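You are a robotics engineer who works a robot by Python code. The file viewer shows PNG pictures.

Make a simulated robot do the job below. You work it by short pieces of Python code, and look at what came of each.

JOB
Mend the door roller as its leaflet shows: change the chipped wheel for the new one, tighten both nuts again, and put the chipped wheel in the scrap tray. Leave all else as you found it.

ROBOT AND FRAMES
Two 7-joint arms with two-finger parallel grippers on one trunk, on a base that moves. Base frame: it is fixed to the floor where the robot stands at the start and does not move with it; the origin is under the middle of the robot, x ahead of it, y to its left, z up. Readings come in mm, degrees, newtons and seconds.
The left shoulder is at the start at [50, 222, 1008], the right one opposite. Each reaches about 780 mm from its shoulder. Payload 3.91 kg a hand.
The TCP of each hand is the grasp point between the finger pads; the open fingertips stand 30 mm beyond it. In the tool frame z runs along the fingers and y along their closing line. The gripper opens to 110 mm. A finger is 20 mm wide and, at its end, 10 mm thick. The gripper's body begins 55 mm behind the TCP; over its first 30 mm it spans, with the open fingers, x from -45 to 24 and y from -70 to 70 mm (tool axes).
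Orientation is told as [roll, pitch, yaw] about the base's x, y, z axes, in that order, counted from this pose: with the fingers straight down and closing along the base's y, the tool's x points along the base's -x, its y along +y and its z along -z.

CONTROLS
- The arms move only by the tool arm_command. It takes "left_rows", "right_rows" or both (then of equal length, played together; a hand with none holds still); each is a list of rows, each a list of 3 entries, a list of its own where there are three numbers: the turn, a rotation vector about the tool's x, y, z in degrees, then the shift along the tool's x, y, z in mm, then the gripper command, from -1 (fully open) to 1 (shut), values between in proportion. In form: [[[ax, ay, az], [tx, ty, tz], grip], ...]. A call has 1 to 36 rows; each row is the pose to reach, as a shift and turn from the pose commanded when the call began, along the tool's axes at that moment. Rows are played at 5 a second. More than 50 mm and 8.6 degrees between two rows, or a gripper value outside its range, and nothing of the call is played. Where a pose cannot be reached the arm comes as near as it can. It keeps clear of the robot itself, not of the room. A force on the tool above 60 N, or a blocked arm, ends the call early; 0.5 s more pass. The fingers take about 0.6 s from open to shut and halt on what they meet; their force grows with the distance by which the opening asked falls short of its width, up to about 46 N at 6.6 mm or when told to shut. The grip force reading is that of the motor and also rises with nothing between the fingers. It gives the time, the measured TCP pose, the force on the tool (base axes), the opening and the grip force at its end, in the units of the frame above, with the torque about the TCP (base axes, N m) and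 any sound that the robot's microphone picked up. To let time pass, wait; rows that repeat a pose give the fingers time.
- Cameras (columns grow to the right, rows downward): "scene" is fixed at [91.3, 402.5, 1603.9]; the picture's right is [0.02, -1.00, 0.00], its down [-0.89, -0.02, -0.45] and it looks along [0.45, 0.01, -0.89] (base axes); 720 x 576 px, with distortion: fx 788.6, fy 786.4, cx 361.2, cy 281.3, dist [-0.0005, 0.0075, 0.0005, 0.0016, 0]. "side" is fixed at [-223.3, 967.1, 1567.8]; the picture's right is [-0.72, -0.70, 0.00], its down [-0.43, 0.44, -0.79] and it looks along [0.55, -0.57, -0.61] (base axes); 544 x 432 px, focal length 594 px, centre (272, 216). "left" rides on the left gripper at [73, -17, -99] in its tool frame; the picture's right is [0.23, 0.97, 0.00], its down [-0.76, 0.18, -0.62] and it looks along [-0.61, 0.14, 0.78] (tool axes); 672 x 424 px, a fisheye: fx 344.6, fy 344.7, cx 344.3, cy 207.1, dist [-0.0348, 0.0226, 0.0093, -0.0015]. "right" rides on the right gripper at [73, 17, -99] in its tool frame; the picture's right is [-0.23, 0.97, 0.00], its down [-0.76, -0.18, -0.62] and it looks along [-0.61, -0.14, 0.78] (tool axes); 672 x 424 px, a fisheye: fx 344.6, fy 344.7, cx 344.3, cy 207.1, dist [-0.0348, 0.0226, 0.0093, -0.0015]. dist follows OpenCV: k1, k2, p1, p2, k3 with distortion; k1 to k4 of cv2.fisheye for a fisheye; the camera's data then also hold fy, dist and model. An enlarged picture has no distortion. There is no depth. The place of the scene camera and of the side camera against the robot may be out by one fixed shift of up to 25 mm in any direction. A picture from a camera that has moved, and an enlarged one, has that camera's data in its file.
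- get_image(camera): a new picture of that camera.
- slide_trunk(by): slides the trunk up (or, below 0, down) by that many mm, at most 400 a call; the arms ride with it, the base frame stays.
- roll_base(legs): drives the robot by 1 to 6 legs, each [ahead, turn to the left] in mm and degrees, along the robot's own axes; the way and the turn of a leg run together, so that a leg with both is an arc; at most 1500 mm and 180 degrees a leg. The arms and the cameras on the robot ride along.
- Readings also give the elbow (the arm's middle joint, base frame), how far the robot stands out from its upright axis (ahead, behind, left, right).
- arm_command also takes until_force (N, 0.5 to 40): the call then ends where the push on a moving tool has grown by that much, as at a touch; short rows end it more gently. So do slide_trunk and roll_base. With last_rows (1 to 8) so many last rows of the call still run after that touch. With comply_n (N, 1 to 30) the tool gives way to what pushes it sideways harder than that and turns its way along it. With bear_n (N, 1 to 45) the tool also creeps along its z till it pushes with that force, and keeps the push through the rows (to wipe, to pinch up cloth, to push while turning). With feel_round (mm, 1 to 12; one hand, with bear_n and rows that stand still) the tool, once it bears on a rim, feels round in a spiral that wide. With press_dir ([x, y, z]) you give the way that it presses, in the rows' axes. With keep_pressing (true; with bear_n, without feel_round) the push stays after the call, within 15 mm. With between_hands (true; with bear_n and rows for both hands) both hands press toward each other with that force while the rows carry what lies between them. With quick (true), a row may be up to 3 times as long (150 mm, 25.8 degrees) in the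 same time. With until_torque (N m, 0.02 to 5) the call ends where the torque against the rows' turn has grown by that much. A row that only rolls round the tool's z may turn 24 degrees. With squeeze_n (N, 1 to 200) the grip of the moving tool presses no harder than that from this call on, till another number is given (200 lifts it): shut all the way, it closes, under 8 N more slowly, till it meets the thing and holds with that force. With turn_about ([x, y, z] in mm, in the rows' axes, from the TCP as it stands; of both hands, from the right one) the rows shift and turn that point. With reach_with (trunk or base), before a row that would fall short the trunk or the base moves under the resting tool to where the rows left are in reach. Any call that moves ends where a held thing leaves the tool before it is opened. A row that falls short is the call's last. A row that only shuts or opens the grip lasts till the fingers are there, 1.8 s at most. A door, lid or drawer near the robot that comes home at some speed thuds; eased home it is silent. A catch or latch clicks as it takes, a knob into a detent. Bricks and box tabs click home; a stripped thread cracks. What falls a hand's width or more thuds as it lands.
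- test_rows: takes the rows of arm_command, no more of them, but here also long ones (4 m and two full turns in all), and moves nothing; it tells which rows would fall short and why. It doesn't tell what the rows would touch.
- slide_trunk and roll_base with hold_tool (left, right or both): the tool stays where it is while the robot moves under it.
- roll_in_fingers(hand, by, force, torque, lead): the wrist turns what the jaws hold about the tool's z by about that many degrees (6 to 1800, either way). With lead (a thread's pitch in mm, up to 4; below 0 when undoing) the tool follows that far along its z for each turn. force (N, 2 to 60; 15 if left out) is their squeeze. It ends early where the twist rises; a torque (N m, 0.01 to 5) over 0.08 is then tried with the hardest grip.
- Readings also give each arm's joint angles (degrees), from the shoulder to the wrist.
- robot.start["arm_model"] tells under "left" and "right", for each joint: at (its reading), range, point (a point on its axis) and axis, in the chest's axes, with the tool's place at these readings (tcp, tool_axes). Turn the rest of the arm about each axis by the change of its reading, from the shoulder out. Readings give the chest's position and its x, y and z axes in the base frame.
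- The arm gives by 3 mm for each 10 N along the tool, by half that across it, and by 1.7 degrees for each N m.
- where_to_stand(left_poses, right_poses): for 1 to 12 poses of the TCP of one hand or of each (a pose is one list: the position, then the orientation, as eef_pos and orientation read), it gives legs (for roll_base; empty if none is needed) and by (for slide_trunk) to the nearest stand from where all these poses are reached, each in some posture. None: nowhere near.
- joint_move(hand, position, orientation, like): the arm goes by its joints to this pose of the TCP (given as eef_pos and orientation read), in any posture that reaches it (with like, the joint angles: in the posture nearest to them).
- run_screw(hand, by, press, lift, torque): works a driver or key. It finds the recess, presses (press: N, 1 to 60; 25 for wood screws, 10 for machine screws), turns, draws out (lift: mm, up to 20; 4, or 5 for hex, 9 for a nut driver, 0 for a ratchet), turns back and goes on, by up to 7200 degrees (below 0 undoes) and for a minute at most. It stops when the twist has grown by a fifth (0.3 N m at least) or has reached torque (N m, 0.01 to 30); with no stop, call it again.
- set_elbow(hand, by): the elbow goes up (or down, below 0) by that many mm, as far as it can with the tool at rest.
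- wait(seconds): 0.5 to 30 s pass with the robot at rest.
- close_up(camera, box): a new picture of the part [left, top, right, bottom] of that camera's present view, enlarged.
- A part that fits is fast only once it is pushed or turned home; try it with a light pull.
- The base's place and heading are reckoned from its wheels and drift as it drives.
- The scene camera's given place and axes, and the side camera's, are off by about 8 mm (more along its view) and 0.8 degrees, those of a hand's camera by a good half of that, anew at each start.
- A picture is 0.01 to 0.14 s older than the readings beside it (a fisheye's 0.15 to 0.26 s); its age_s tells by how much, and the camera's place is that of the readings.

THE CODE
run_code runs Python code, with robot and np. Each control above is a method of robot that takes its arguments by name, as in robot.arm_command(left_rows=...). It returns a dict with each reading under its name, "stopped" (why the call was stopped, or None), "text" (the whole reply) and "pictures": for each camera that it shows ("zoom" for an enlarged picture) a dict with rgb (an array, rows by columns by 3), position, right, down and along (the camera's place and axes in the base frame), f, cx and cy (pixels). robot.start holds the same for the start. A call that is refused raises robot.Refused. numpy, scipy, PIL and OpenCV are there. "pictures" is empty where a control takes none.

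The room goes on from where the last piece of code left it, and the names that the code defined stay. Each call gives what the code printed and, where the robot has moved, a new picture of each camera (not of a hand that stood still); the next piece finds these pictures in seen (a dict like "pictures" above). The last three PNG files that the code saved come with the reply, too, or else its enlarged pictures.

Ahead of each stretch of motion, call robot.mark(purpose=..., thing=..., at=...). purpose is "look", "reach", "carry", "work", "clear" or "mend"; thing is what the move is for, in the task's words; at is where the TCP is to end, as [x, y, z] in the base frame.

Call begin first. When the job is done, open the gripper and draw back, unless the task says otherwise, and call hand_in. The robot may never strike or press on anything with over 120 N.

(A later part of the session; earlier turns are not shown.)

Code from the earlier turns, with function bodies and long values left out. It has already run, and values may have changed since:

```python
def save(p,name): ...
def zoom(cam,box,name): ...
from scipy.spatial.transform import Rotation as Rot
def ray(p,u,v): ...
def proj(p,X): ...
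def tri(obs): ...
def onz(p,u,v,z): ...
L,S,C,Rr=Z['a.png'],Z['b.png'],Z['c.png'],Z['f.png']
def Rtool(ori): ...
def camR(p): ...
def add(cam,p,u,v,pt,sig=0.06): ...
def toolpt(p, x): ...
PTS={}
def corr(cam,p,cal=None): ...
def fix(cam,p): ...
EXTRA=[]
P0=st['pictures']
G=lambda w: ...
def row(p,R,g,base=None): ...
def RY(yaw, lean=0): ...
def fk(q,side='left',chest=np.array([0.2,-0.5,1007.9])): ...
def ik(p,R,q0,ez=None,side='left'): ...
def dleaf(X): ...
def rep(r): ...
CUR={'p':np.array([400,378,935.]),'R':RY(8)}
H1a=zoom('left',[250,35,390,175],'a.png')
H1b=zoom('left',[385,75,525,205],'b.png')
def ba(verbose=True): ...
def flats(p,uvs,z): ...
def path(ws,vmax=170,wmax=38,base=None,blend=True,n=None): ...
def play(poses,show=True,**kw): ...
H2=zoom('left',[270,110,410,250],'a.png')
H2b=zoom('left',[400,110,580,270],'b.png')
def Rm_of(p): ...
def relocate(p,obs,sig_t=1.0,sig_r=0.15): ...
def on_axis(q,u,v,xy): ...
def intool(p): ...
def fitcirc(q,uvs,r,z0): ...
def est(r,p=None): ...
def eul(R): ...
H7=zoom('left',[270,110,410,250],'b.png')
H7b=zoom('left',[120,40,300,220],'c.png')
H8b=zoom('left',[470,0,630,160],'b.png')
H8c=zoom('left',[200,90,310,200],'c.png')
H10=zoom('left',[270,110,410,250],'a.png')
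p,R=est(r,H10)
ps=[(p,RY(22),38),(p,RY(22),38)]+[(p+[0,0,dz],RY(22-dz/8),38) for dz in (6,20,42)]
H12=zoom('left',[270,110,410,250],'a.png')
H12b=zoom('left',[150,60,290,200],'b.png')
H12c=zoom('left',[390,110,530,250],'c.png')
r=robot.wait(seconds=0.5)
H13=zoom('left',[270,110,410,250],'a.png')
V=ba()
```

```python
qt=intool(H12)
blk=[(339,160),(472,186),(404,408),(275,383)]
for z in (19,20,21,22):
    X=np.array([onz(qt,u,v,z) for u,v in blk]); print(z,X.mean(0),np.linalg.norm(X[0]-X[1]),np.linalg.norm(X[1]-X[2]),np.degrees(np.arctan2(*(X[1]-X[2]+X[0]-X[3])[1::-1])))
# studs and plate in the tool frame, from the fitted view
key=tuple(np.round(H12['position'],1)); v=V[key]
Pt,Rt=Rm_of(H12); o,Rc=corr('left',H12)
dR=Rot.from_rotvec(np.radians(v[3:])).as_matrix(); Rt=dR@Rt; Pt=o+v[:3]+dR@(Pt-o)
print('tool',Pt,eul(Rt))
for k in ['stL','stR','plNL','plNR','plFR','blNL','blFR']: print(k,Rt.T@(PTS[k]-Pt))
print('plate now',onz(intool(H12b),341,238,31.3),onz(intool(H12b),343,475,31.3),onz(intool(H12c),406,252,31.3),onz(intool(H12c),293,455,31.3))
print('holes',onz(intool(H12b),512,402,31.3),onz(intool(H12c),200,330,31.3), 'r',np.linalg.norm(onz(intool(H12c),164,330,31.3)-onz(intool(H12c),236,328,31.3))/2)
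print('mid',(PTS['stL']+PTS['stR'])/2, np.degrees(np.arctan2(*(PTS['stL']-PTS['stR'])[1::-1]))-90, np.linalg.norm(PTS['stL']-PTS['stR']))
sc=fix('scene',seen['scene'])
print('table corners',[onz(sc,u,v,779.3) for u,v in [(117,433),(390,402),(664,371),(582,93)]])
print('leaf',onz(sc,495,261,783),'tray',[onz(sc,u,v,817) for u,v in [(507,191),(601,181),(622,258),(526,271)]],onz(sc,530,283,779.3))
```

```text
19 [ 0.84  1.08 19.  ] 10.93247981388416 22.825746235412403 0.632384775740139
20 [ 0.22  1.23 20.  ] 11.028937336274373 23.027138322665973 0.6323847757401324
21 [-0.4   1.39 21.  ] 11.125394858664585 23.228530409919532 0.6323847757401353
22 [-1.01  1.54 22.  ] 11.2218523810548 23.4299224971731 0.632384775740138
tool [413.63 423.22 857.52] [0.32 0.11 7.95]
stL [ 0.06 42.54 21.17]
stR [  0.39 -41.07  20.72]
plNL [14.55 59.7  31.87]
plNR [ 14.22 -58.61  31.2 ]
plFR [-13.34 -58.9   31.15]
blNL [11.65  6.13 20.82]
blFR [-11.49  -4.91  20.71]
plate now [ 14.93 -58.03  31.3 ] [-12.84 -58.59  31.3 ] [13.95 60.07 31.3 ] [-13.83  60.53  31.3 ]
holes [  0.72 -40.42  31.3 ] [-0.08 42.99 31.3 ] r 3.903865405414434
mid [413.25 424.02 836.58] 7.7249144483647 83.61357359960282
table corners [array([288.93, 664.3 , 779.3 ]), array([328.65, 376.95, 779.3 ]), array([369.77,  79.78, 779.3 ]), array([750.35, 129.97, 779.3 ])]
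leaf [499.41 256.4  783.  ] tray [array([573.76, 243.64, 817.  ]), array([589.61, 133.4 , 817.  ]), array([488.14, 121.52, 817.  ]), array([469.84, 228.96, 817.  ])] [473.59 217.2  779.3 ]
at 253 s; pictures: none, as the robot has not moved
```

```python
CUR.update(p=np.array([413.4,423.2,857.0]),R=Rtool([0.25,0.05,7.9]),w=26)
PG=np.array([413.4,424.3,859.0])
r=play([(PG,RY(7.7),22)]+[(PG,RY(7.7),0)]*5,squeeze_n=25)
H14=zoom('left',[270,110,410,250],'a.png'); H14b=zoom('left',[150,60,290,200],'b.png'); H14c=zoom('left',[390,110,530,250],'c.png')
est(r,H14)
if 8<r['left_gripper_width']<14:
    robot.mark(purpose='carry',thing='top plate',at=[410,245,814])
    r=play([(PG+[0,0,dz],RY(7.7),0) for dz in (2,5,9,14,20)],until_force=10)
    H15=zoom('left',[270,110,410,250],'a.png'); H15b=zoom('left',[150,60,290,200],'b.png'); H15c=zoom('left',[390,110,530,250],'c.png')
    est(r,H15)
```

```text
stopped: None
{'time_s': 255.5, 'eef_pos': [413.2, 426.1, 858.8], 'orientation': [-0.2, 0.1, 7.8], 'contact_force': [0.6, 0.2, -0.5], 'moment': [-0.02, -0.02, -0.01], 'gripper_width': 11.2, 'grasp_force': 21.6, 'joint angles': [53.8, 71.0, -39.2, 96.9, 80.8, -107.1, 27.4], 'elbow': [145.4, 500.7, 966.1], 'chest position': [-1.3, -0.5, 1021.0]}
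  | left joints allow a turn about the tool's z of: [200.0, -140.0]
a.png 4.59 times; it has an f, cx and cy of its own (672, 672, 3)
b.png 3.66 times; it has an f, cx and cy of its own (672, 672, 3)
c.png 3.97 times; it has an f, cx and cy of its own (672, 672, 3)
est [[413.2, 426.1, 858.8], [413.8, 426.6, 859.1], [412.4, 424.7, 860.5]] [-0.2   0.11  7.83]
stopped: None
{'time_s': 257.2, 'eef_pos': [414.2, 426.2, 878.4], 'orientation': [-0.1, -0.1, 7.9], 'contact_force': [0.1, 0.1, -0.2], 'moment': [0.0, 0.01, 0.01], 'gripper_width': 11.2, 'grasp_force': 21.6, 'joint angles': [56.7, 70.8, -39.2, 96.7, 81.5, -109.6, 27.6], 'elbow': [150.3, 497.5, 970.9], 'chest position': [-1.0, 0.3, 1021.0]}
  | left joints allow a turn about the tool's z of: [200.0, -140.0]
a.png 4.59 times; it has an f, cx and cy of its own (672, 672, 3)
b.png 3.66 times; it has an f, cx and cy of its own (672, 672, 3)
c.png 3.97 times; it has an f, cx and cy of its own (672, 672, 3)
est [[414.2, 426.2, 878.4], [414.1, 424.4, 878.0], [412.6, 425.6, 878.3]] [-0.19 -0.11  7.89]
at 257 s; pictures: scene, left, side, a.png, b.png, c.png
```

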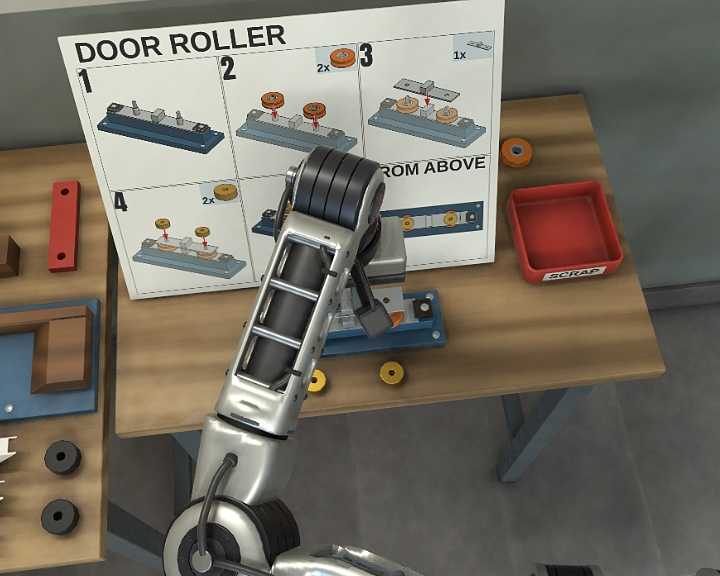

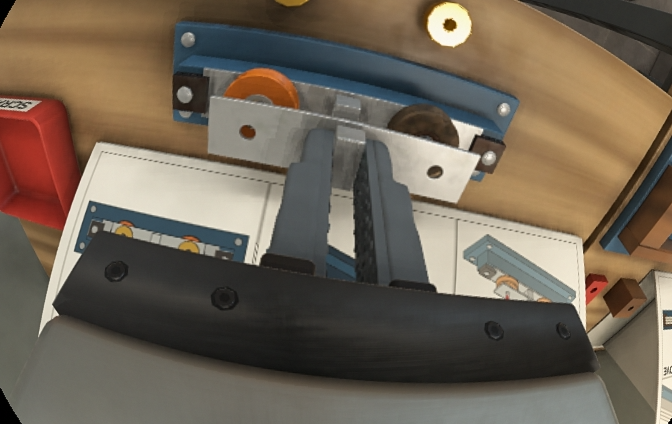

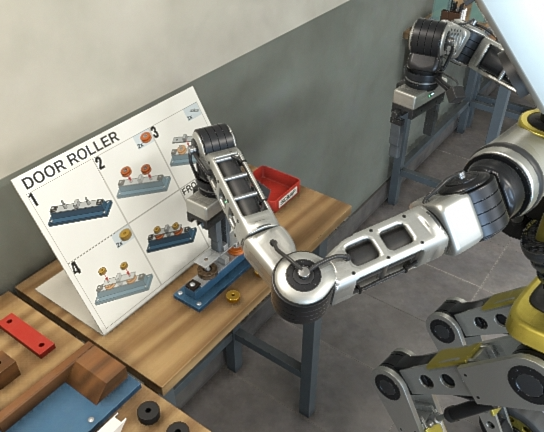

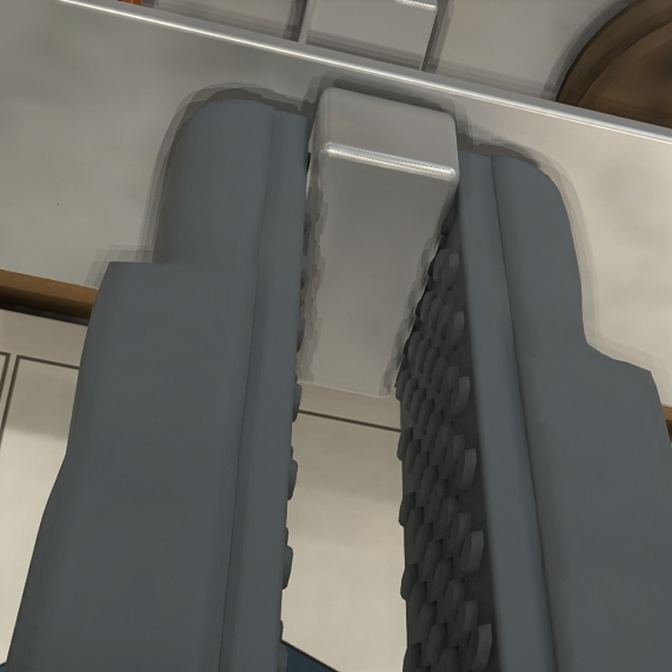

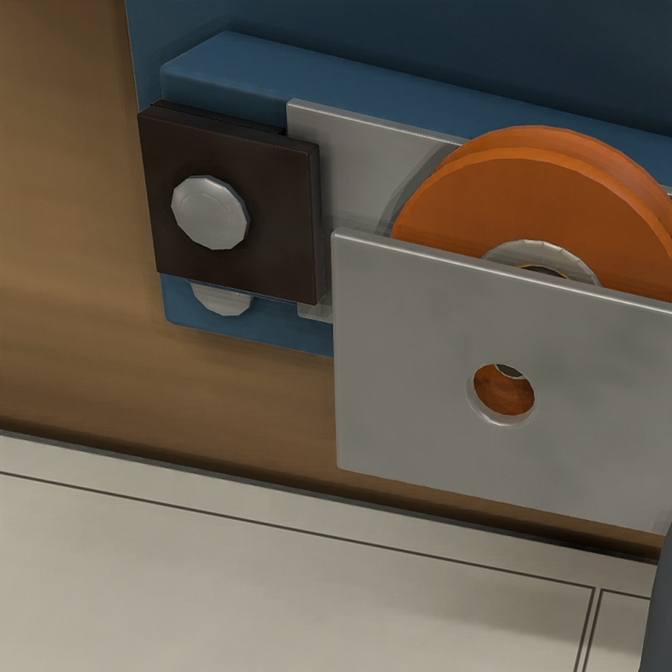

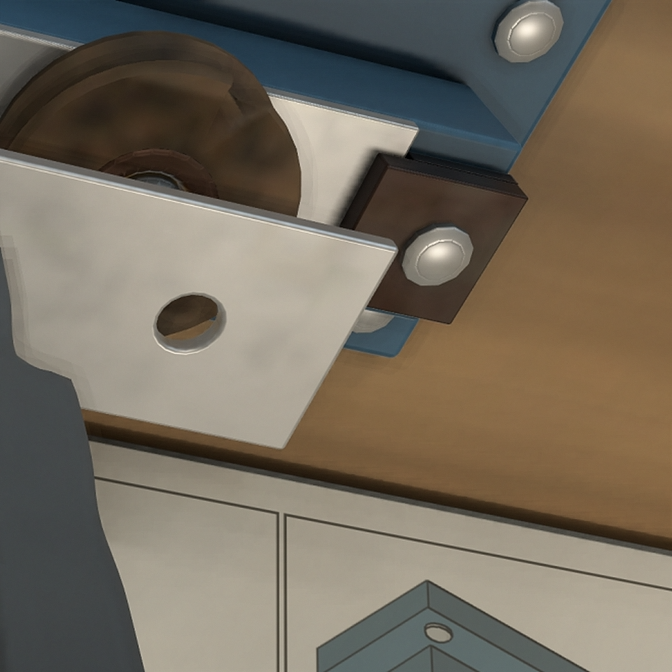

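```python
CUR.update(p=np.array([413.5,425.3,878.5]))
robot.mark(purpose='carry',thing='top plate',at=[410,243,814])
r=play(path([([413,415,886],RY(7.7),0),([411,275,886],RY(7.7),0),([410,247,870],RY(7.7),0),([410,243,845],RY(7.7),0),([410,243,822],RY(7.7),0)],vmax=150))
est(r)
if r['stopped'] is None:
    r=play([([410,243,822-1.5*i],RY(7.7),0) for i in range(1,10)],until_force=3)
H16b=zoom('left',[150,60,290,200],'b.png'); H16c=zoom('left',[390,110,530,250],'c.png')
p,R=est(r,H16b)
```

```text
stopped: None
{'time_s': 259.6, 'eef_pos': [410.6, 244.6, 822.4], 'orientation': [-0.2, -0.2, 7.7], 'contact_force': [-0.9, -0.3, 0.8], 'moment': [0.03, -0.03, -0.01], 'gripper_width': 11.2, 'grasp_force': 21.6, 'joint angles': [68.6, 55.9, -65.7, 112.2, 81.2, -100.0, 60.6], 'elbow': [223.3, 455.7, 964.6], 'chest position': [-0.5, 0.0, 1022.8]}
  | left joints allow a turn about the tool's z of: [230.0, -110.0]
est [[410.6, 244.6, 822.4], [409.3, 243.1, 822.0]] [-0.16 -0.2   7.66]
stopped: stopped in row 9 (left hand): the force on the tool changed by as much as was asked; the commanded pose now lies on the row's line, as far along as the tool got
{'time_s': 261.9, 'eef_pos': [409.9, 244.0, 813.1], 'orientation': [-0.1, 0.0, 7.7], 'contact_force': [0.1, 0.0, 0.6], 'moment': [-0.02, -0.02, 0.01], 'gripper_width': 11.2, 'grasp_force': 21.9, 'joint angles': [67.6, 55.8, -66.1, 111.7, 80.4, -99.1, 60.2], 'elbow': [222.4, 459.1, 959.4], 'chest position': [-0.5, 0.0, 1022.8]}
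  | left joints allow a turn about the tool's z of: [230.0, -110.0]
  | stopped in row 9 (left hand): the force on the tool changed by as much as was asked; the commanded pose now lies on the row's line, as far along as the tool got
b.png 3.66 times; it has an f, cx and cy of its own (672, 672, 3)
c.png 3.97 times; it has an f, cx and cy of its own (672, 672, 3)
est [[409.9, 244.0, 813.1], [410.8, 242.9, 812.5], [410.0, 243.5, 813.3]] [-0.13  0.04  7.68]
at 262 s; pictures: scene, left, side, b.png, c.png
```

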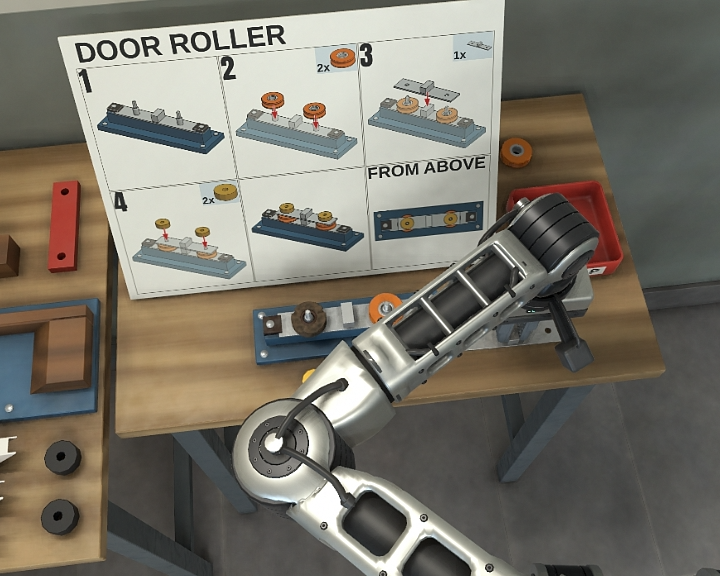

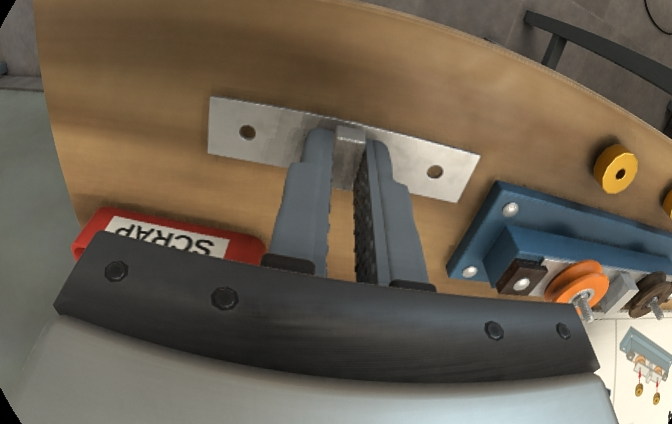

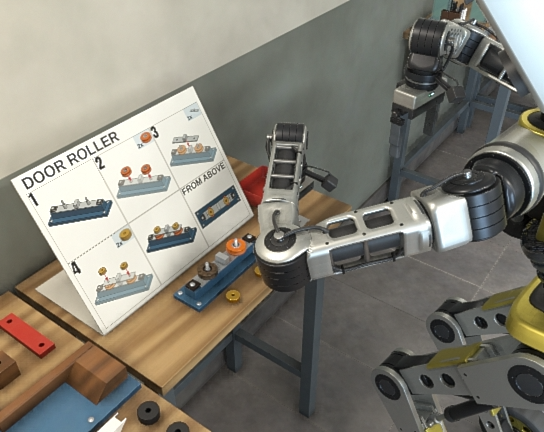

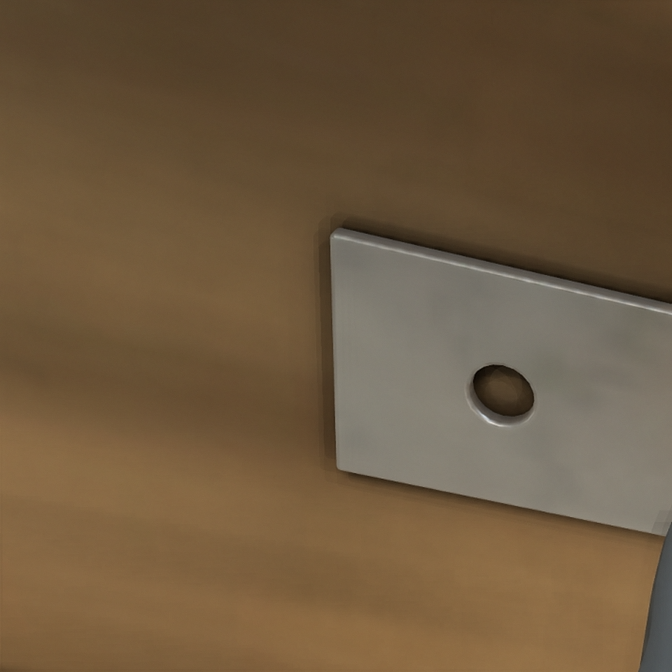

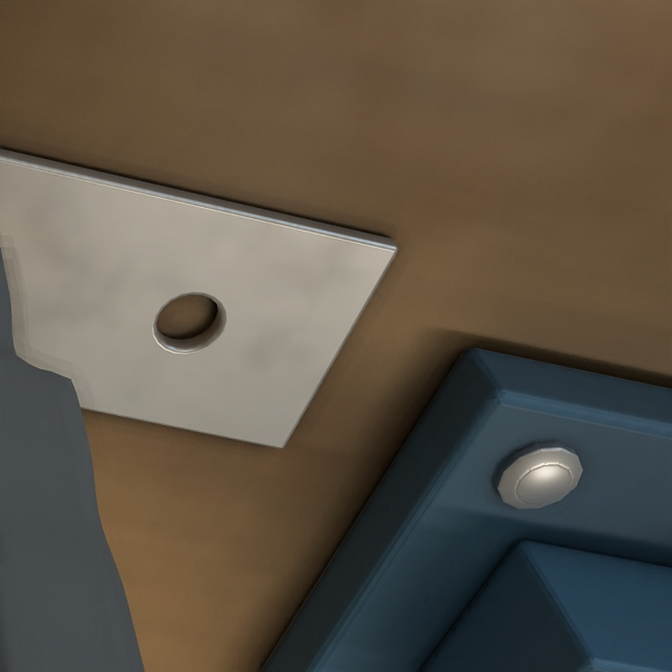

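```python
PLATE_T=p.copy()
W1=zoom('scene',[280,275,410,365],'a.png')
W2=zoom('side',[180,220,270,292],'b.png')
W3=zoom('left',[530,240,672,340],'c.png')
```

```text
a.png 5.54 times; it has an f, cx and cy of its own (579, 720, 3)
b.png 6.00 times; it has an f, cx and cy of its own (432, 544, 3)
c.png 2.09 times; it has an f, cx and cy of its own (672, 672, 3)
at 262 s; pictures: a.png, b.png, c.png
```

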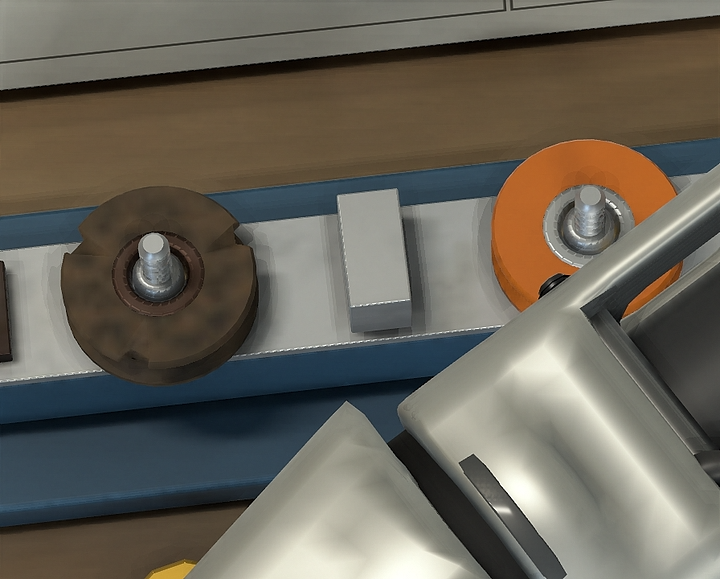

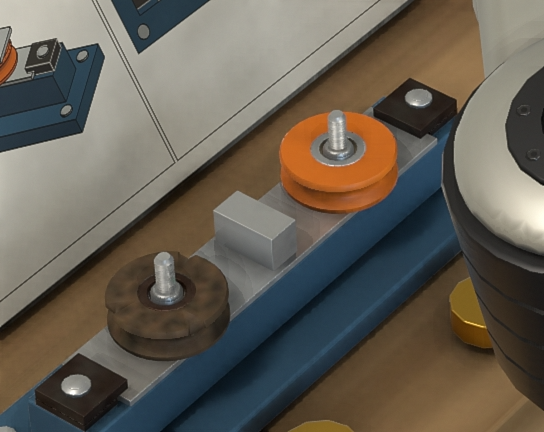

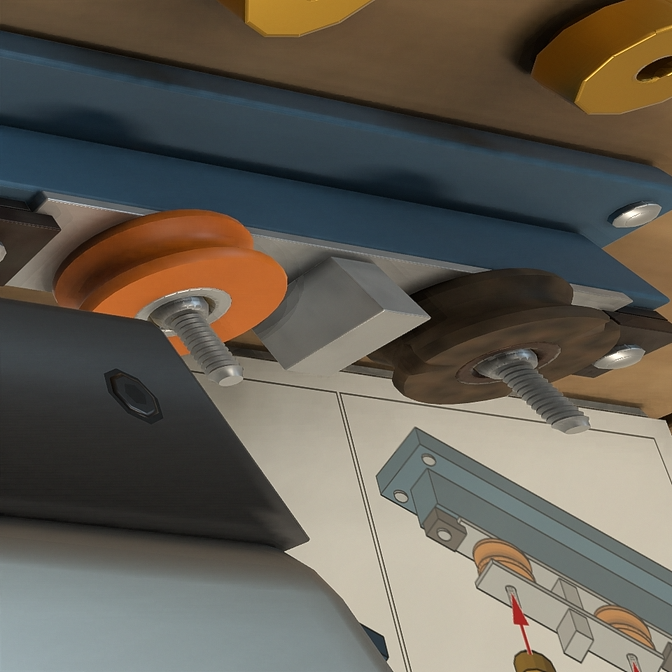

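```python
q=fix('scene',W1)
print('wheel top',on_axis(q,156,275,PTS['stL']),on_axis(q,587,225,PTS['stR']),'dia',np.linalg.norm(onz(q,61,280,822.5)-onz(q,256,272,822.5)))
q=fix('side',W2); print(on_axis(q,339,149,PTS['stR']),onz(q,279,153,822.5),onz(q,398,149,822.5))
CUR.update(p=p,R=RY(7.7),w=12)
SL=PTS['stL'][:2].copy(); SR=PTS['stR'][:2].copy()
robot.mark(purpose='clear',thing='top plate',at=[410,243.5,850])
ps=[(p,RY(7.7),26),(p,RY(7.7),26)]+[(p+[0,0,dz],RY(7.7),26) for dz in (6,20,42)]
r=play(ps,squeeze_n=200,show=False)
robot.mark(purpose='reach',thing='chipped wheel',at=[SL[0],SL[1],844.5])
r=play(path([([410,270,884],RY(12),30),([408,440,888],RY(47),47),([*SL,878],RY(53),47),([*SL,860],RY(53),47),([*SL,845],RY(53),47)],vmax=130))
H17=zoom('left',[260,90,430,250],'a.png')
est(r,H17)
```

```text
wheel top [407.53 465.91 821.11] [418.88 382.98 822.93] dia 37.50852035106779
[418.6  382.3  821.37] [430.01 397.87 822.5 ] [403.97 370.05 822.5 ]
stopped: None
{'time_s': 266.3, 'eef_pos': [408.2, 463.9, 844.3], 'orientation': [0.0, 0.1, 52.9], 'contact_force': [-0.3, -1.0, 0.0], 'moment': [-0.01, 0.03, 0.0], 'gripper_width': 47.2, 'grasp_force': 0.1, 'joint angles': [66.2, 78.5, -60.2, 93.0, 85.7, -96.7, 66.0], 'elbow': [122.1, 510.7, 1003.8], 'chest position': [-0.5, 0.5, 1024.9]}
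  | left joints allow a turn about the tool's z of: [230.0, -100.0]
a.png 3.70 times; it has an f, cx and cy of its own (672, 672, 3)
est [[408.2, 463.9, 844.3], [407.6, 464.3, 843.4], [406.6, 465.7, 844.9]] [ 0.05  0.04 52.95]
at 266 s; pictures: scene, left, side, a.png
```

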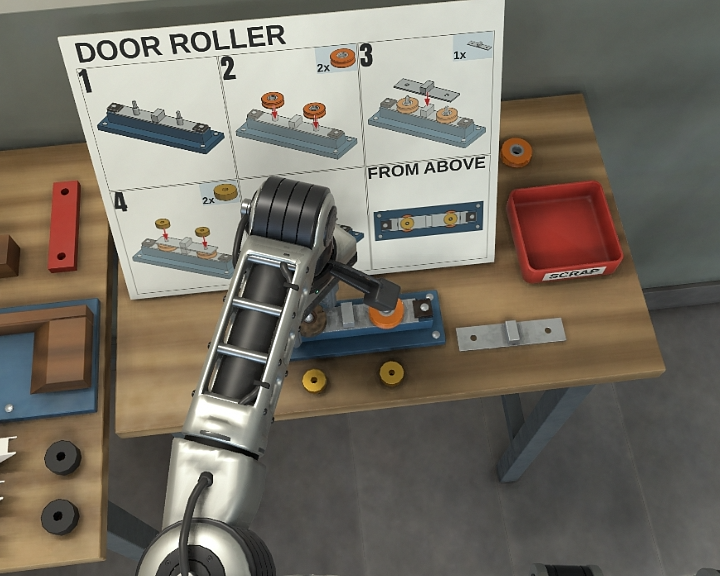

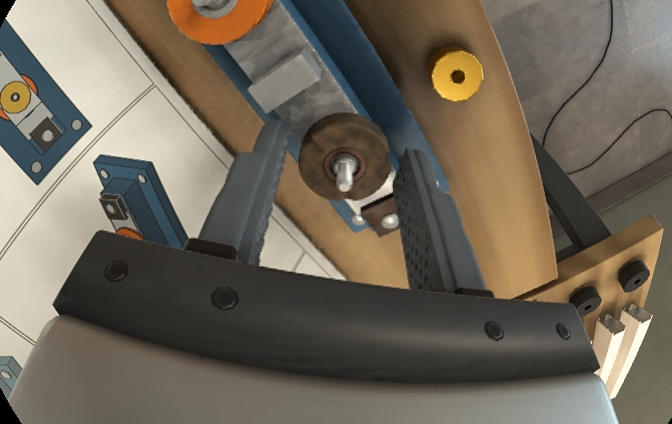

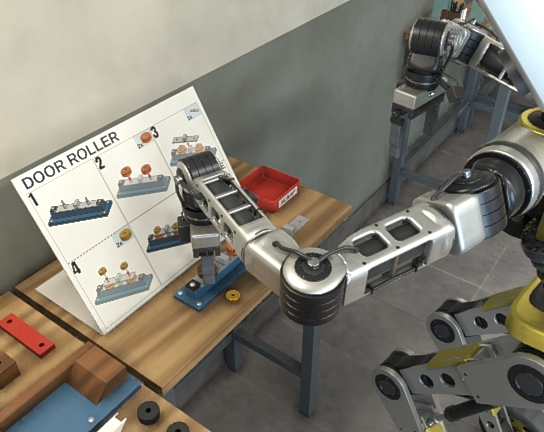

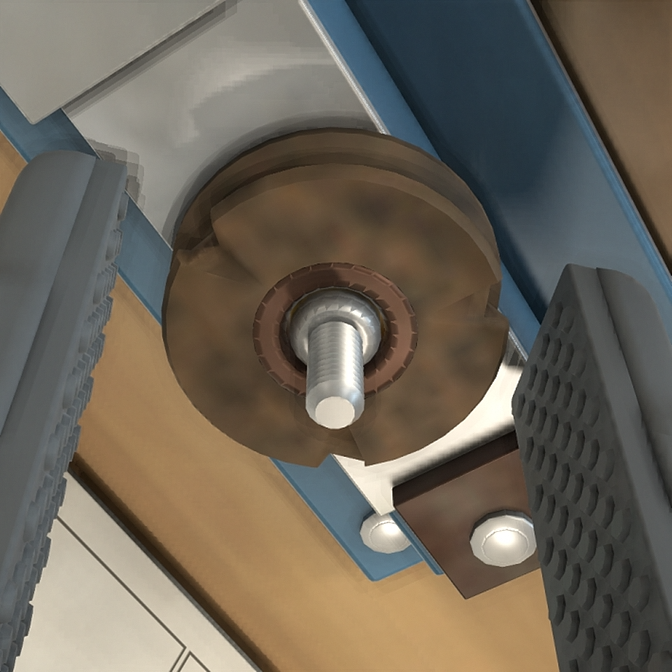

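```python
qt=intool(H17)
q=relocate(H17,[('stL',334,411),('clL',505,540),('rivFL',386,531)])
print('stud in tool',onz(qt,334,411,844.3-836.6),'post top',on_axis(qt,335,328,onz(qt,334,411,844.3-836.6)),'ring',onz(qt,335,333,22.3))
print('post dia',np.linalg.norm(onz(qt,290,325,21)-onz(qt,381,331,21)),'hole',np.linalg.norm(onz(qt,279,328,22.3)-onz(qt,391,336,22.3)),'ring',np.linalg.norm(onz(qt,252,328,22.3)-onz(qt,418,340,22.3)),'wheel',np.linalg.norm(onz(qt,165,320,22.3)-onz(qt,508,345,22.3)))
WG=np.array([SL[0],SL[1],845.0])
r=play([(WG,RY(53),0)]*5,squeeze_n=20)
H18=zoom('left',[260,90,430,250],'b.png')
if 32<r['left_gripper_width']<40:
    robot.mark(purpose='carry',thing='chipped wheel',at=[532,174,816])
    r=play([(WG+[0,0,dz],RY(53),0) for dz in (2,6,11,16,21,26,31,36)],until_force=10)
    H19=zoom('left',[260,60,430,230],'a.png')
    est(r,H19)
```

```text
reloc [ 0.07  0.4   0.96  0.16 -0.02  0.07] cost 2.1
stud in tool [-0.2   0.27  7.7 ] post top [-0.18  0.34 23.06] ring [-0.33  0.38 22.3 ]
post dia 9.647540508744838 hole 12.041498883053277 ring 17.869535838618553 wheel 36.896535922084766
stopped: None
{'time_s': 268.0, 'eef_pos': [407.8, 464.2, 844.1], 'orientation': [0.0, 0.1, 52.9], 'contact_force': [-1.6, 0.2, -0.2], 'moment': [-0.02, 0.01, 0.03], 'gripper_width': 36.0, 'grasp_force': 17.2, 'joint angles': [66.2, 78.5, -60.2, 93.0, 85.7, -96.7, 66.0], 'elbow': [122.1, 510.7, 1003.8], 'chest position': [-0.5, 0.5, 1024.8]}
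  | left joints allow a turn about the tool's z of: [230.0, -100.0]
b.png 3.70 times; it has an f, cx and cy of its own (672, 672, 3)
stopped: None
{'time_s': 270.0, 'eef_pos': [408.3, 465.9, 880.8], 'orientation': [0.0, 0.1, 52.9], 'contact_force': [-0.8, 0.2, -0.4], 'moment': [-0.04, -0.02, 0.01], 'gripper_width': 36.0, 'grasp_force': 17.8, 'joint angles': [70.0, 77.6, -57.5, 92.1, 86.1, -103.0, 65.9], 'elbow': [128.2, 511.2, 1006.7], 'chest position': [-0.5, 0.5, 1024.8]}
  | left joints allow a turn about the tool's z of: [230.0, -100.0]
a.png 3.60 times; it has an f, cx and cy of its own (672, 672, 3)
est [[408.3, 465.9, 880.8], [409.2, 464.9, 879.9], [407.2, 466.8, 881.0]] [-0.01  0.01 52.97]
at 270 s; pictures: scene, left, side, b.png, a.png
```

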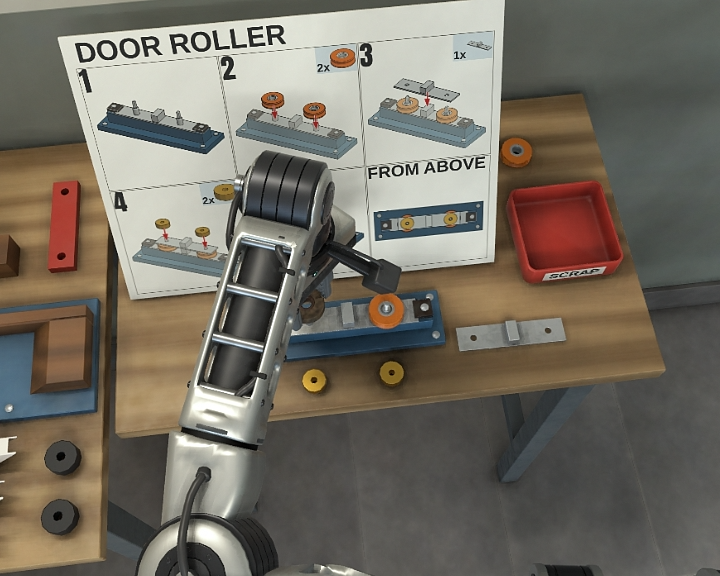

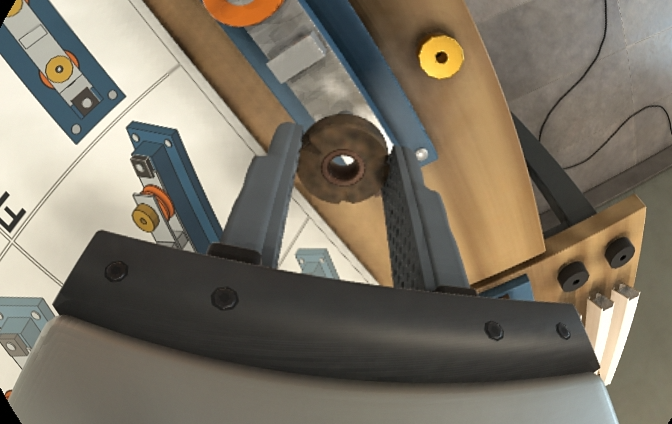

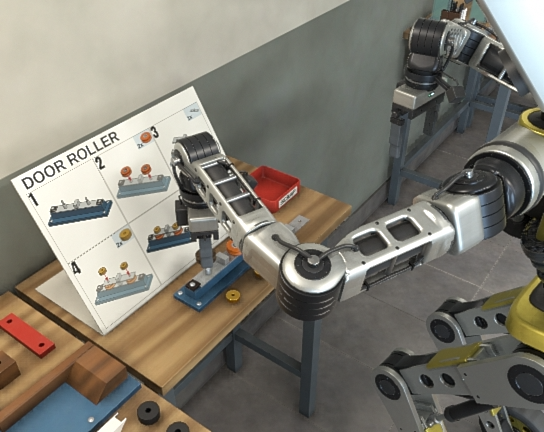

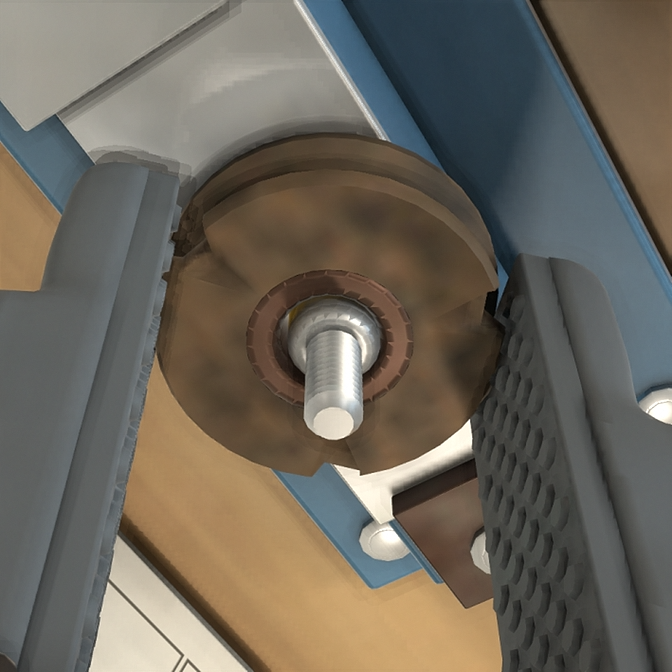

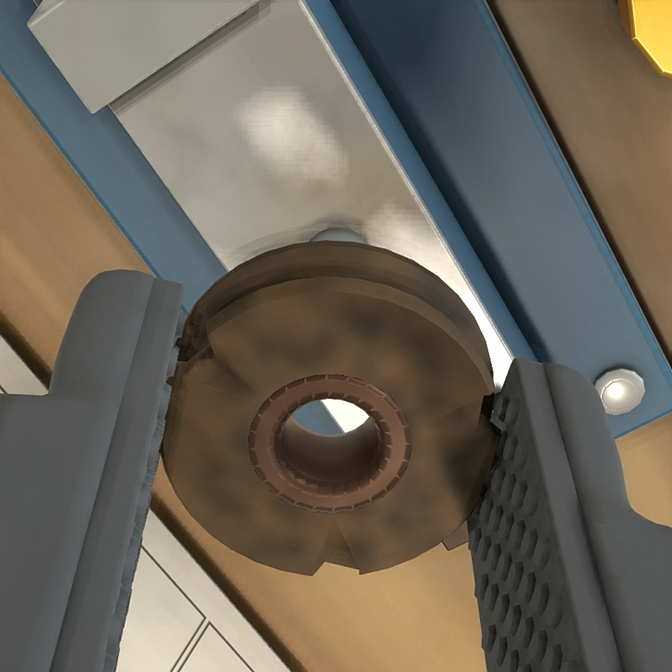

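```python
sc=fix('scene',P0['scene']); sd_=fix('side',P0['side']); sc2=fix('scene',seen['scene'])
LB=[tri([(sc,131,298),(sd_,104,334)])[0],tri([(sc2,495,261),(sd_,253,214)])[0],tri([(sc,505,-1),(sd_,193,86)])[0],tri([(sc,58,37),(sd_,12,179)])[0]]
print(np.array(LB))
Wz=fix('scene',zoom('scene',[480,115,560,179],'a.png'))
NW=onz(Wz,331,316,790.3); print('new wheel',NW,np.linalg.norm(onz(Wz,197,310,790.3)-onz(Wz,469,325,790.3)))
def dleafs(X):
    a=LB[1]; e1=LB[0]-a; e2=LB[2]-a
    e1n=e1/np.linalg.norm(e1); e2=e2-(e2@e1n)*e1n
    c1=np.clip((X-a)@e1/(e1@e1),0,1); c2=np.clip((X-a)@e2/(e2@e2),0,1)
    return np.linalg.norm(a+np.outer(c1,e1)+np.outer(c2,e2)-X,axis=1)
def box(x,y,z,n=5): return np.array(np.meshgrid(np.linspace(*x,n),np.linspace(*y,2*n),np.linspace(*z,3))).reshape(3,-1).T
BODY=np.vstack([box((-45,24),(-70,70),(-85,-55)),box((-48,35),(-58,58),(-130,-85))])
def clear(p,R,q0,ez,chest=np.array([0,0,1024.])):
    off=chest-np.array([0.2,-0.5,1007.9])
    q,e=ik(np.array(p,float)-off,R,q0,ez-off[2]); P,RR,pts,ax=fk(q,chest=chest)
    body=dleafs(p+BODY@R.T).min()
    fing=dleafs(p+box((-10,10),(-42,42),(-55,31))@R.T).min()
    cam=dleafs(np.array([p+R@[80,-17,-108]])).min()-28
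    wr=dleafs(np.array([p+R@[0,0,z] for z in(-140,-165,-190)])).min()-52
    fa=dleafs(np.linspace(pts[3],pts[5],20)).min()-45
    return q,dict(err=round(e,1),body=round(body),fing=round(fing),cam=round(cam),wrist=round(wr),fore=round(fa)),pts[3]
qn=np.array(r['left_joint angles'])
for nm,p,R in [('a',[412,400,890],RY(53)),('b',[440,260,895],RY(53)),('c',[480,195,895],RY(53)),('d',[528,174,880],RY(53)),('tray',[530,174,816],RY(53)),
   ('e',[560,180,885],RY(53,5)),('f',[620,200,870],RY(53,10)),('g',NW+[0,0,40]-30*RY(53,10)[:,2],RY(53,10)),('new',NW+[0,0,-8]-30*RY(53,10)[:,2],RY(53,10)),('new',NW+[0,0,-8]-30*RY(53,12)[:,2],RY(53,12)),('new',NW+[0,0,-8]-30*RY(65,14)[:,2],RY(65,14))]:
    for ez in (950,1020):
        q,d,el=clear(np.array(p,float),R,np.array([80,40,-60,70,70,-100,70.]),ez); print(nm,np.round(p),np.round(q),d,np.round(el))
```

```text
[[ 443.6   671.39  783.62]
 [ 499.67  256.85  783.86]
 [ 642.73  278.33 1043.33]
 [ 587.69  690.81 1044.65]]
a.png 9.01 times; it has an f, cx and cy of its own (579, 720, 3)
new wheel [650.99 222.71 790.3 ] 37.09385715980801
a [412 400 890] [  53.   66.  -32.  100.   79. -115.   77.] {'err': np.float64(1.4), 'body': 67, 'fing': 64, 'cam': 174, 'wrist': 127, 'fore': 159} [164. 490. 960.]
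a [412 400 890] [  84.   74.  -73.  100.   91. -102.   79.] {'err': np.float64(0.0), 'body': 67, 'fing': 64, 'cam': 174, 'wrist': 127, 'fore': 158} [ 149.  503. 1020.]
b [440 260 895] [  69.   50.  -50.  103.   81. -115.  100.] {'err': np.float64(1.9), 'body': 61, 'fing': 59, 'cam': 177, 'wrist': 122, 'fore': 153} [246. 439. 963.]
b [440 260 895] [  87.   55.  -75.  103.   91. -103.  101.] {'err': np.float64(0.0), 'body': 61, 'fing': 59, 'cam': 177, 'wrist': 122, 'fore': 153} [ 237.  455. 1020.]
c [480 195 895] [  74.   36.  -55.   93.   77. -115.  103.] {'err': np.float64(2.0), 'body': 76, 'fing': 77, 'cam': 184, 'wrist': 106, 'fore': 135} [294. 383. 964.]
c [480 195 895] [  88.   41.  -75.   92.   89. -103.  104.] {'err': np.float64(0.0), 'body': 76, 'fing': 77, 'cam': 184, 'wrist': 106, 'fore': 136} [ 289.  401. 1020.]
d [528 174 880] [  73.   25.  -52.   77.   66. -115.   94.] {'err': np.float64(0.7), 'body': 59, 'fing': 62, 'cam': 170, 'wrist': 80, 'fore': 106} [317. 335. 955.]
d [528 174 880] [  88.   32.  -78.   77.   86. -100.   98.] {'err': np.float64(0.0), 'body': 59, 'fing': 62, 'cam': 170, 'wrist': 80, 'fore': 106} [ 314.  361. 1020.]
tray [530 174 816] [  72.   29.  -64.   77.   71. -103.   95.] {'err': np.float64(0.0), 'body': 35, 'fing': 50, 'cam': 151, 'wrist': 57, 'fore': 80} [309. 351. 950.]
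tray [530 174 816] [ 89.  32. -92.  77.  90. -87.  98.] {'err': np.float64(0.0), 'body': 35, 'fing': 50, 'cam': 151, 'wrist': 57, 'fore': 80} [ 313.  364. 1020.]
e [560 180 885] [  74.   20.  -49.   69.   56. -115.   87.] {'err': np.float64(1.3), 'body': 44, 'fing': 47, 'cam': 160, 'wrist': 72, 'fore': 99} [327. 312. 959.]
e [560 180 885] [  88.   27.  -76.   69.   79. -102.   93.] {'err': np.float64(0.0), 'body': 44, 'fing': 47, 'cam': 160, 'wrist': 72, 'fore': 99} [ 325.  339. 1020.]
f [620 200 870] [  72.    4.  -22.   47.   14. -111.   64.] {'err': np.float64(0.0), 'body': 3, 'fing': 43, 'cam': 131, 'wrist': 42, 'fore': 66} [339. 233. 950.]
f [620 200 870] [ 88.  17. -77.  47.  70. -97.  80.] {'err': np.float64(0.0), 'body': 3, 'fing': 43, 'cam': 131, 'wrist': 42, 'fore': 65} [ 340.  293. 1020.]
g [648. 219. 860.] [  76.   -3.   -1.   34.   -9. -103.   54.] {'err': np.float64(5.3), 'body': 0, 'fing': 44, 'cam': 111, 'wrist': 23, 'fore': 41} [343. 207. 969.]
g [648. 219. 860.] [ 88.   9. -70.  26.  62. -93.  68.] {'err': np.float64(0.0), 'body': 0, 'fing': 44, 'cam': 111, 'wrist': 23, 'fore': 40} [ 347.  252. 1020.]
new [648. 219. 812.] [ 73.  -3.  -1.  29.  -8. -96.  55.] {'err': np.float64(2.0), 'body': 19, 'fing': 63, 'cam': 112, 'wrist': 27, 'fore': 35} [340. 207. 956.]
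new [648. 219. 812.] [  90.   10. -101.   26.   90.  -82.   70.] {'err': np.float64(0.0), 'body': 19, 'fing': 63, 'cam': 112, 'wrist': 27, 'fore': 31} [ 347.  253. 1020.]
new [647. 218. 812.] [ 72.  -3.  -1.  31. -10. -96.  55.] {'err': np.float64(0.3), 'body': 19, 'fing': 63, 'cam': 115, 'wrist': 31, 'fore': 40} [339. 204. 951.]
new [647. 218. 812.] [  90.   11. -100.   31.   87.  -81.   73.] {'err': np.float64(0.0), 'body': 19, 'fing': 63, 'cam': 115, 'wrist': 31, 'fore': 36} [ 346.  261. 1020.]
new [648. 216. 811.] [ 73.  -5.  -1.  28. -13. -96.  68.] {'err': np.float64(2.6), 'body': 18, 'fing': 65, 'cam': 132, 'wrist': 41, 'fore': 51} [340. 198. 957.]
new [648. 216. 811.] [  90.    7. -105.   24.   90.  -82.   83.] {'err': np.float64(0.0), 'body': 18, 'fing': 65, 'cam': 132, 'wrist': 41, 'fore': 47} [ 348.  238. 1020.]
at 270 s; pictures: a.png
```

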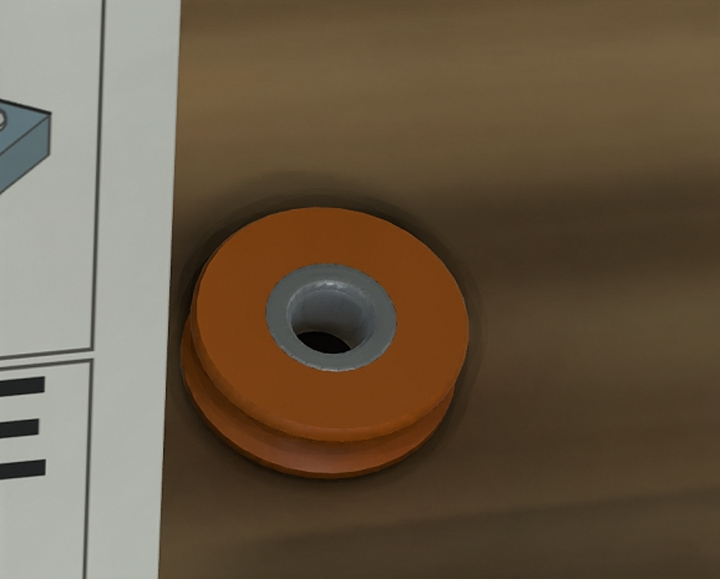

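```python
qt=intool(seen['left']); print(onz(qt,100,231,-55),onz(qt,572,305,-55))
BODY=np.vstack([box((-45,24),(-52,52),(-85,-55)),box((-48,35),(-52,52),(-130,-85))])
for yaw in (35,45,53,65):
  for lean in (10,13,16,20):
    R=RY(yaw,lean); pg=NW+[0,0,-8]-30*R[:,2]; out=[]
    for d in ([0,0,0],[0,-3,18],[-3,-25,32],[-15,-45,50]):
        q,dd,el=clear(pg+d,R,np.array([80,20,-70,50,60,-95,70.]),990); out.append((int(q[3]),dd['body'],dd['wrist'],dd['fore']))
    print(yaw,lean,out)
```

```text
[ 23.   -53.92 -55.  ] [ 22.21  53.93 -55.  ]
35 10 [(34, 22, 18, 23), (35, 21, 20, 29), (36, 31, 40, 52), (43, 42, 60, 76)]
35 13 [(41, 23, 22, 29), (41, 19, 23, 36), (42, 30, 44, 59), (48, 44, 65, 83)]
35 16 [(46, 22, 25, 35), (47, 20, 27, 42), (47, 32, 49, 65), (52, 47, 70, 89)]
35 20 [(52, 22, 29, 44), (53, 18, 32, 51), (53, 36, 55, 73), (57, 49, 77, 97)]
45 10 [(30, 25, 24, 27), (31, 20, 25, 34), (32, 28, 45, 57), (39, 41, 64, 80)]
45 13 [(37, 24, 28, 34), (37, 20, 29, 41), (38, 31, 50, 64), (44, 45, 70, 87)]
45 16 [(42, 23, 32, 41), (42, 18, 34, 48), (43, 35, 55, 70), (48, 47, 76, 93)]
45 20 [(47, 22, 38, 50), (48, 22, 40, 57), (48, 39, 62, 79), (53, 51, 84, 101)]
53 10 [(26, 24, 27, 31), (26, 19, 28, 37), (28, 29, 48, 60), (36, 42, 67, 83)]
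53 13 [(32, 23, 33, 38), (33, 18, 34, 44), (33, 34, 54, 67), (40, 46, 73, 90)]
53 16 [(37, 22, 38, 45), (37, 20, 39, 52), (38, 37, 60, 74), (44, 50, 80, 97)]
53 20 [(42, 26, 45, 54), (43, 26, 47, 61), (43, 42, 68, 83), (48, 53, 89, 105)]
65 10 [(15, 20, 33, 38), (18, 15, 33, 43), (21, 32, 52, 66), (30, 46, 70, 87)]
65 13 [(22, 22, 39, 45), (22, 20, 40, 51), (23, 38, 59, 74), (33, 50, 78, 95)]
65 16 [(27, 26, 45, 52), (27, 26, 46, 58), (28, 41, 66, 81), (35, 53, 85, 102)]
65 20 [(31, 33, 54, 62), (32, 32, 55, 68), (32, 47, 76, 90), (38, 58, 95, 111)]
at 270 s; pictures: none, as the robot has not moved
```

```python
def test(poses):
    t=robot.test_rows(left_rows=[row(p,R,float(np.clip(G(w),-1,1))) for p,R,w in poses])['text']; print(t); return 'every row' in t
CUR.update(p=np.array([407.9,465.7,880.6]),R=RY(53),w=0)
ps=path([([412,430,885],RY(53),0),([445,265,885],RY(53),0),([490,198,882],RY(53),0),([524,178,872],RY(53),0),([530,176,852],RY(53),0),([530,176,823],RY(53),0)],vmax=160)
if test(ps):
    robot.mark(purpose='carry',thing='chipped wheel',at=[530,176,815])
    r=play(ps)
    if r['stopped'] is None:
        r=play([([530,176,823-1.5*i],RY(53),0) for i in range(1,10)],until_force=3)
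    p,R=est(r)
```

```text
every row is in reach
stopped: None
{'time_s': 273.1, 'eef_pos': [530.1, 174.7, 823.1], 'orientation': [-0.5, 0.3, 53.0], 'contact_force': [0.4, 0.2, -0.6], 'moment': [-0.01, 0.01, -0.01], 'gripper_width': 36.0, 'grasp_force': 16.9, 'joint angles': [79.5, 31.6, -75.5, 77.3, 79.4, -96.3, 97.0], 'elbow': [311.9, 363.5, 981.9], 'chest position': [-0.7, -0.1, 1026.9]}
  | left joints allow a turn about the tool's z of: [270.0, -70.0]
stopped: stopped in row 8 (left hand): the force on the tool changed by as much as was asked; the commanded pose now lies on the row's line, as far along as the tool got
{'time_s': 275.3, 'eef_pos': [530.0, 175.8, 815.8], 'orientation': [-0.3, 0.2, 52.9], 'contact_force': [-0.4, 0.2, 0.4], 'moment': [0.0, 0.0, -0.05], 'gripper_width': 36.0, 'grasp_force': 17.5, 'joint angles': [78.6, 31.6, -75.6, 77.3, 78.8, -95.5, 96.9], 'elbow': [308.0, 364.3, 980.1], 'chest position': [-0.8, -0.1, 1026.9]}
  | left joints allow a turn about the tool's z of: [270.0, -70.0]
  | stopped in row 8 (left hand): the force on the tool changed by as much as was asked; the commanded pose now lies on the row's line, as far along as the tool got
est [[530.0, 175.8, 815.8], [529.6, 175.3, 815.3]] [-0.34  0.2  52.94]
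at 275 s; pictures: scene, left, side
```

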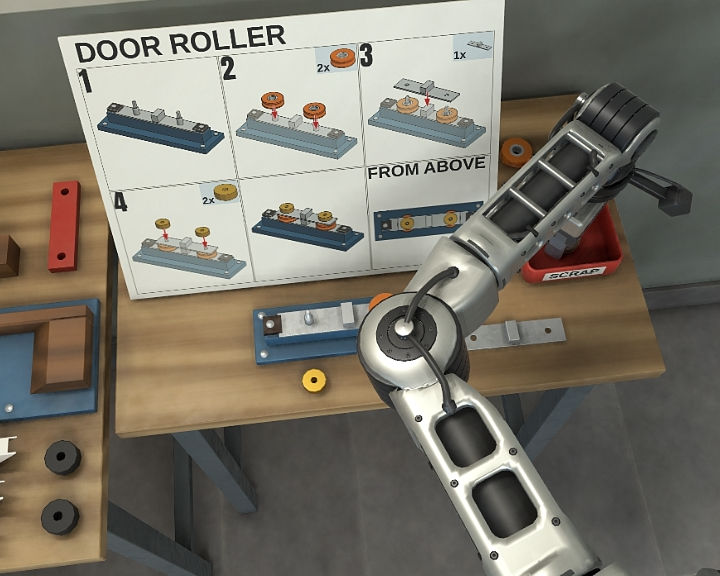

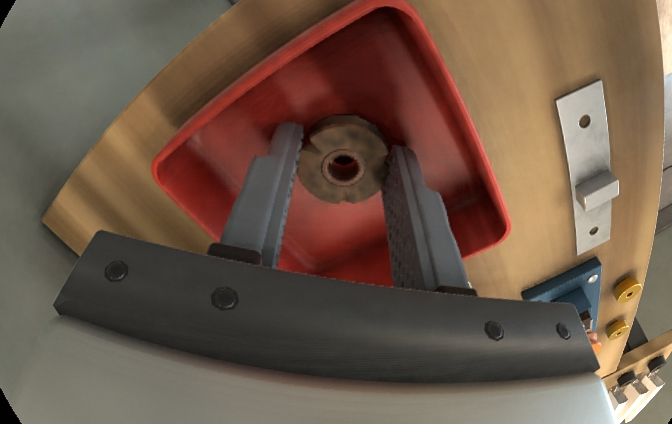

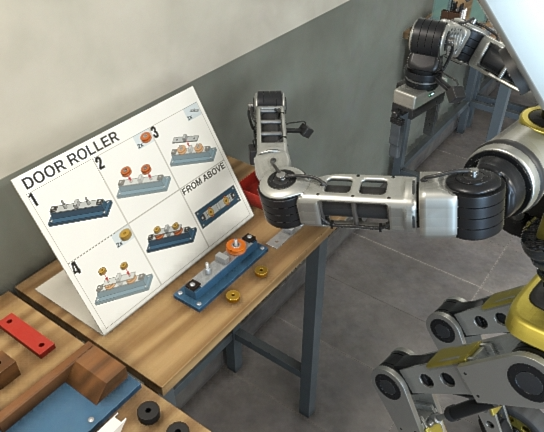

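```python
CUR.update(p=p,R=Rtool([-0.3,0.2,52.95]),w=37)
RW=RY(53,13); PW=NW+[0,0,-8]-30*RW[:,2]; print(PW)
robot.mark(purpose='clear',thing='chipped wheel',at=[530,175.5,858])
ps=[(p,RY(53),48),(p,RY(53),48)]+[(p+[0,0,dz],RY(53),48) for dz in (6,20,42)]
r=play(ps,squeeze_n=200,show=False)
robot.mark(purpose='reach',thing='new wheel',at=[float(x) for x in PW])
ps=path([([552,173,866],RY(53,3),50),([622,174,865],RY(53,11),52),(PW+[-3,-22,34],RW,52)],vmax=110)
if test(ps):
    r=play(ps)
    H20=zoom('left',[250,80,440,270],'a.png')
    est(r,H20)
```

```text
[646.92 217.32 811.53]
every row is in reach
stopped: None
{'time_s': 278.6, 'eef_pos': [643.3, 195.2, 847.1], 'orientation': [0.1, -12.8, 52.9], 'contact_force': [0.4, -0.1, -0.2], 'moment': [0.0, -0.04, -0.01], 'gripper_width': 52.2, 'grasp_force': 0.1, 'joint angles': [87.3, 10.1, -79.0, 33.4, 67.2, -90.5, 75.3], 'elbow': [348.1, 255.9, 1018.4], 'chest position': [-0.8, 0.0, 1026.9]}
  | left joints allow a turn about the tool's z of: [250.0, -100.0]
a.png 3.26 times; it has an f, cx and cy of its own (672, 672, 3)
est [[643.3, 195.2, 847.1], [646.1, 194.8, 845.9], [643.4, 196.2, 845.6]] [  0.17 -12.89  52.97]
at 279 s; pictures: scene, left, side, a.png
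```

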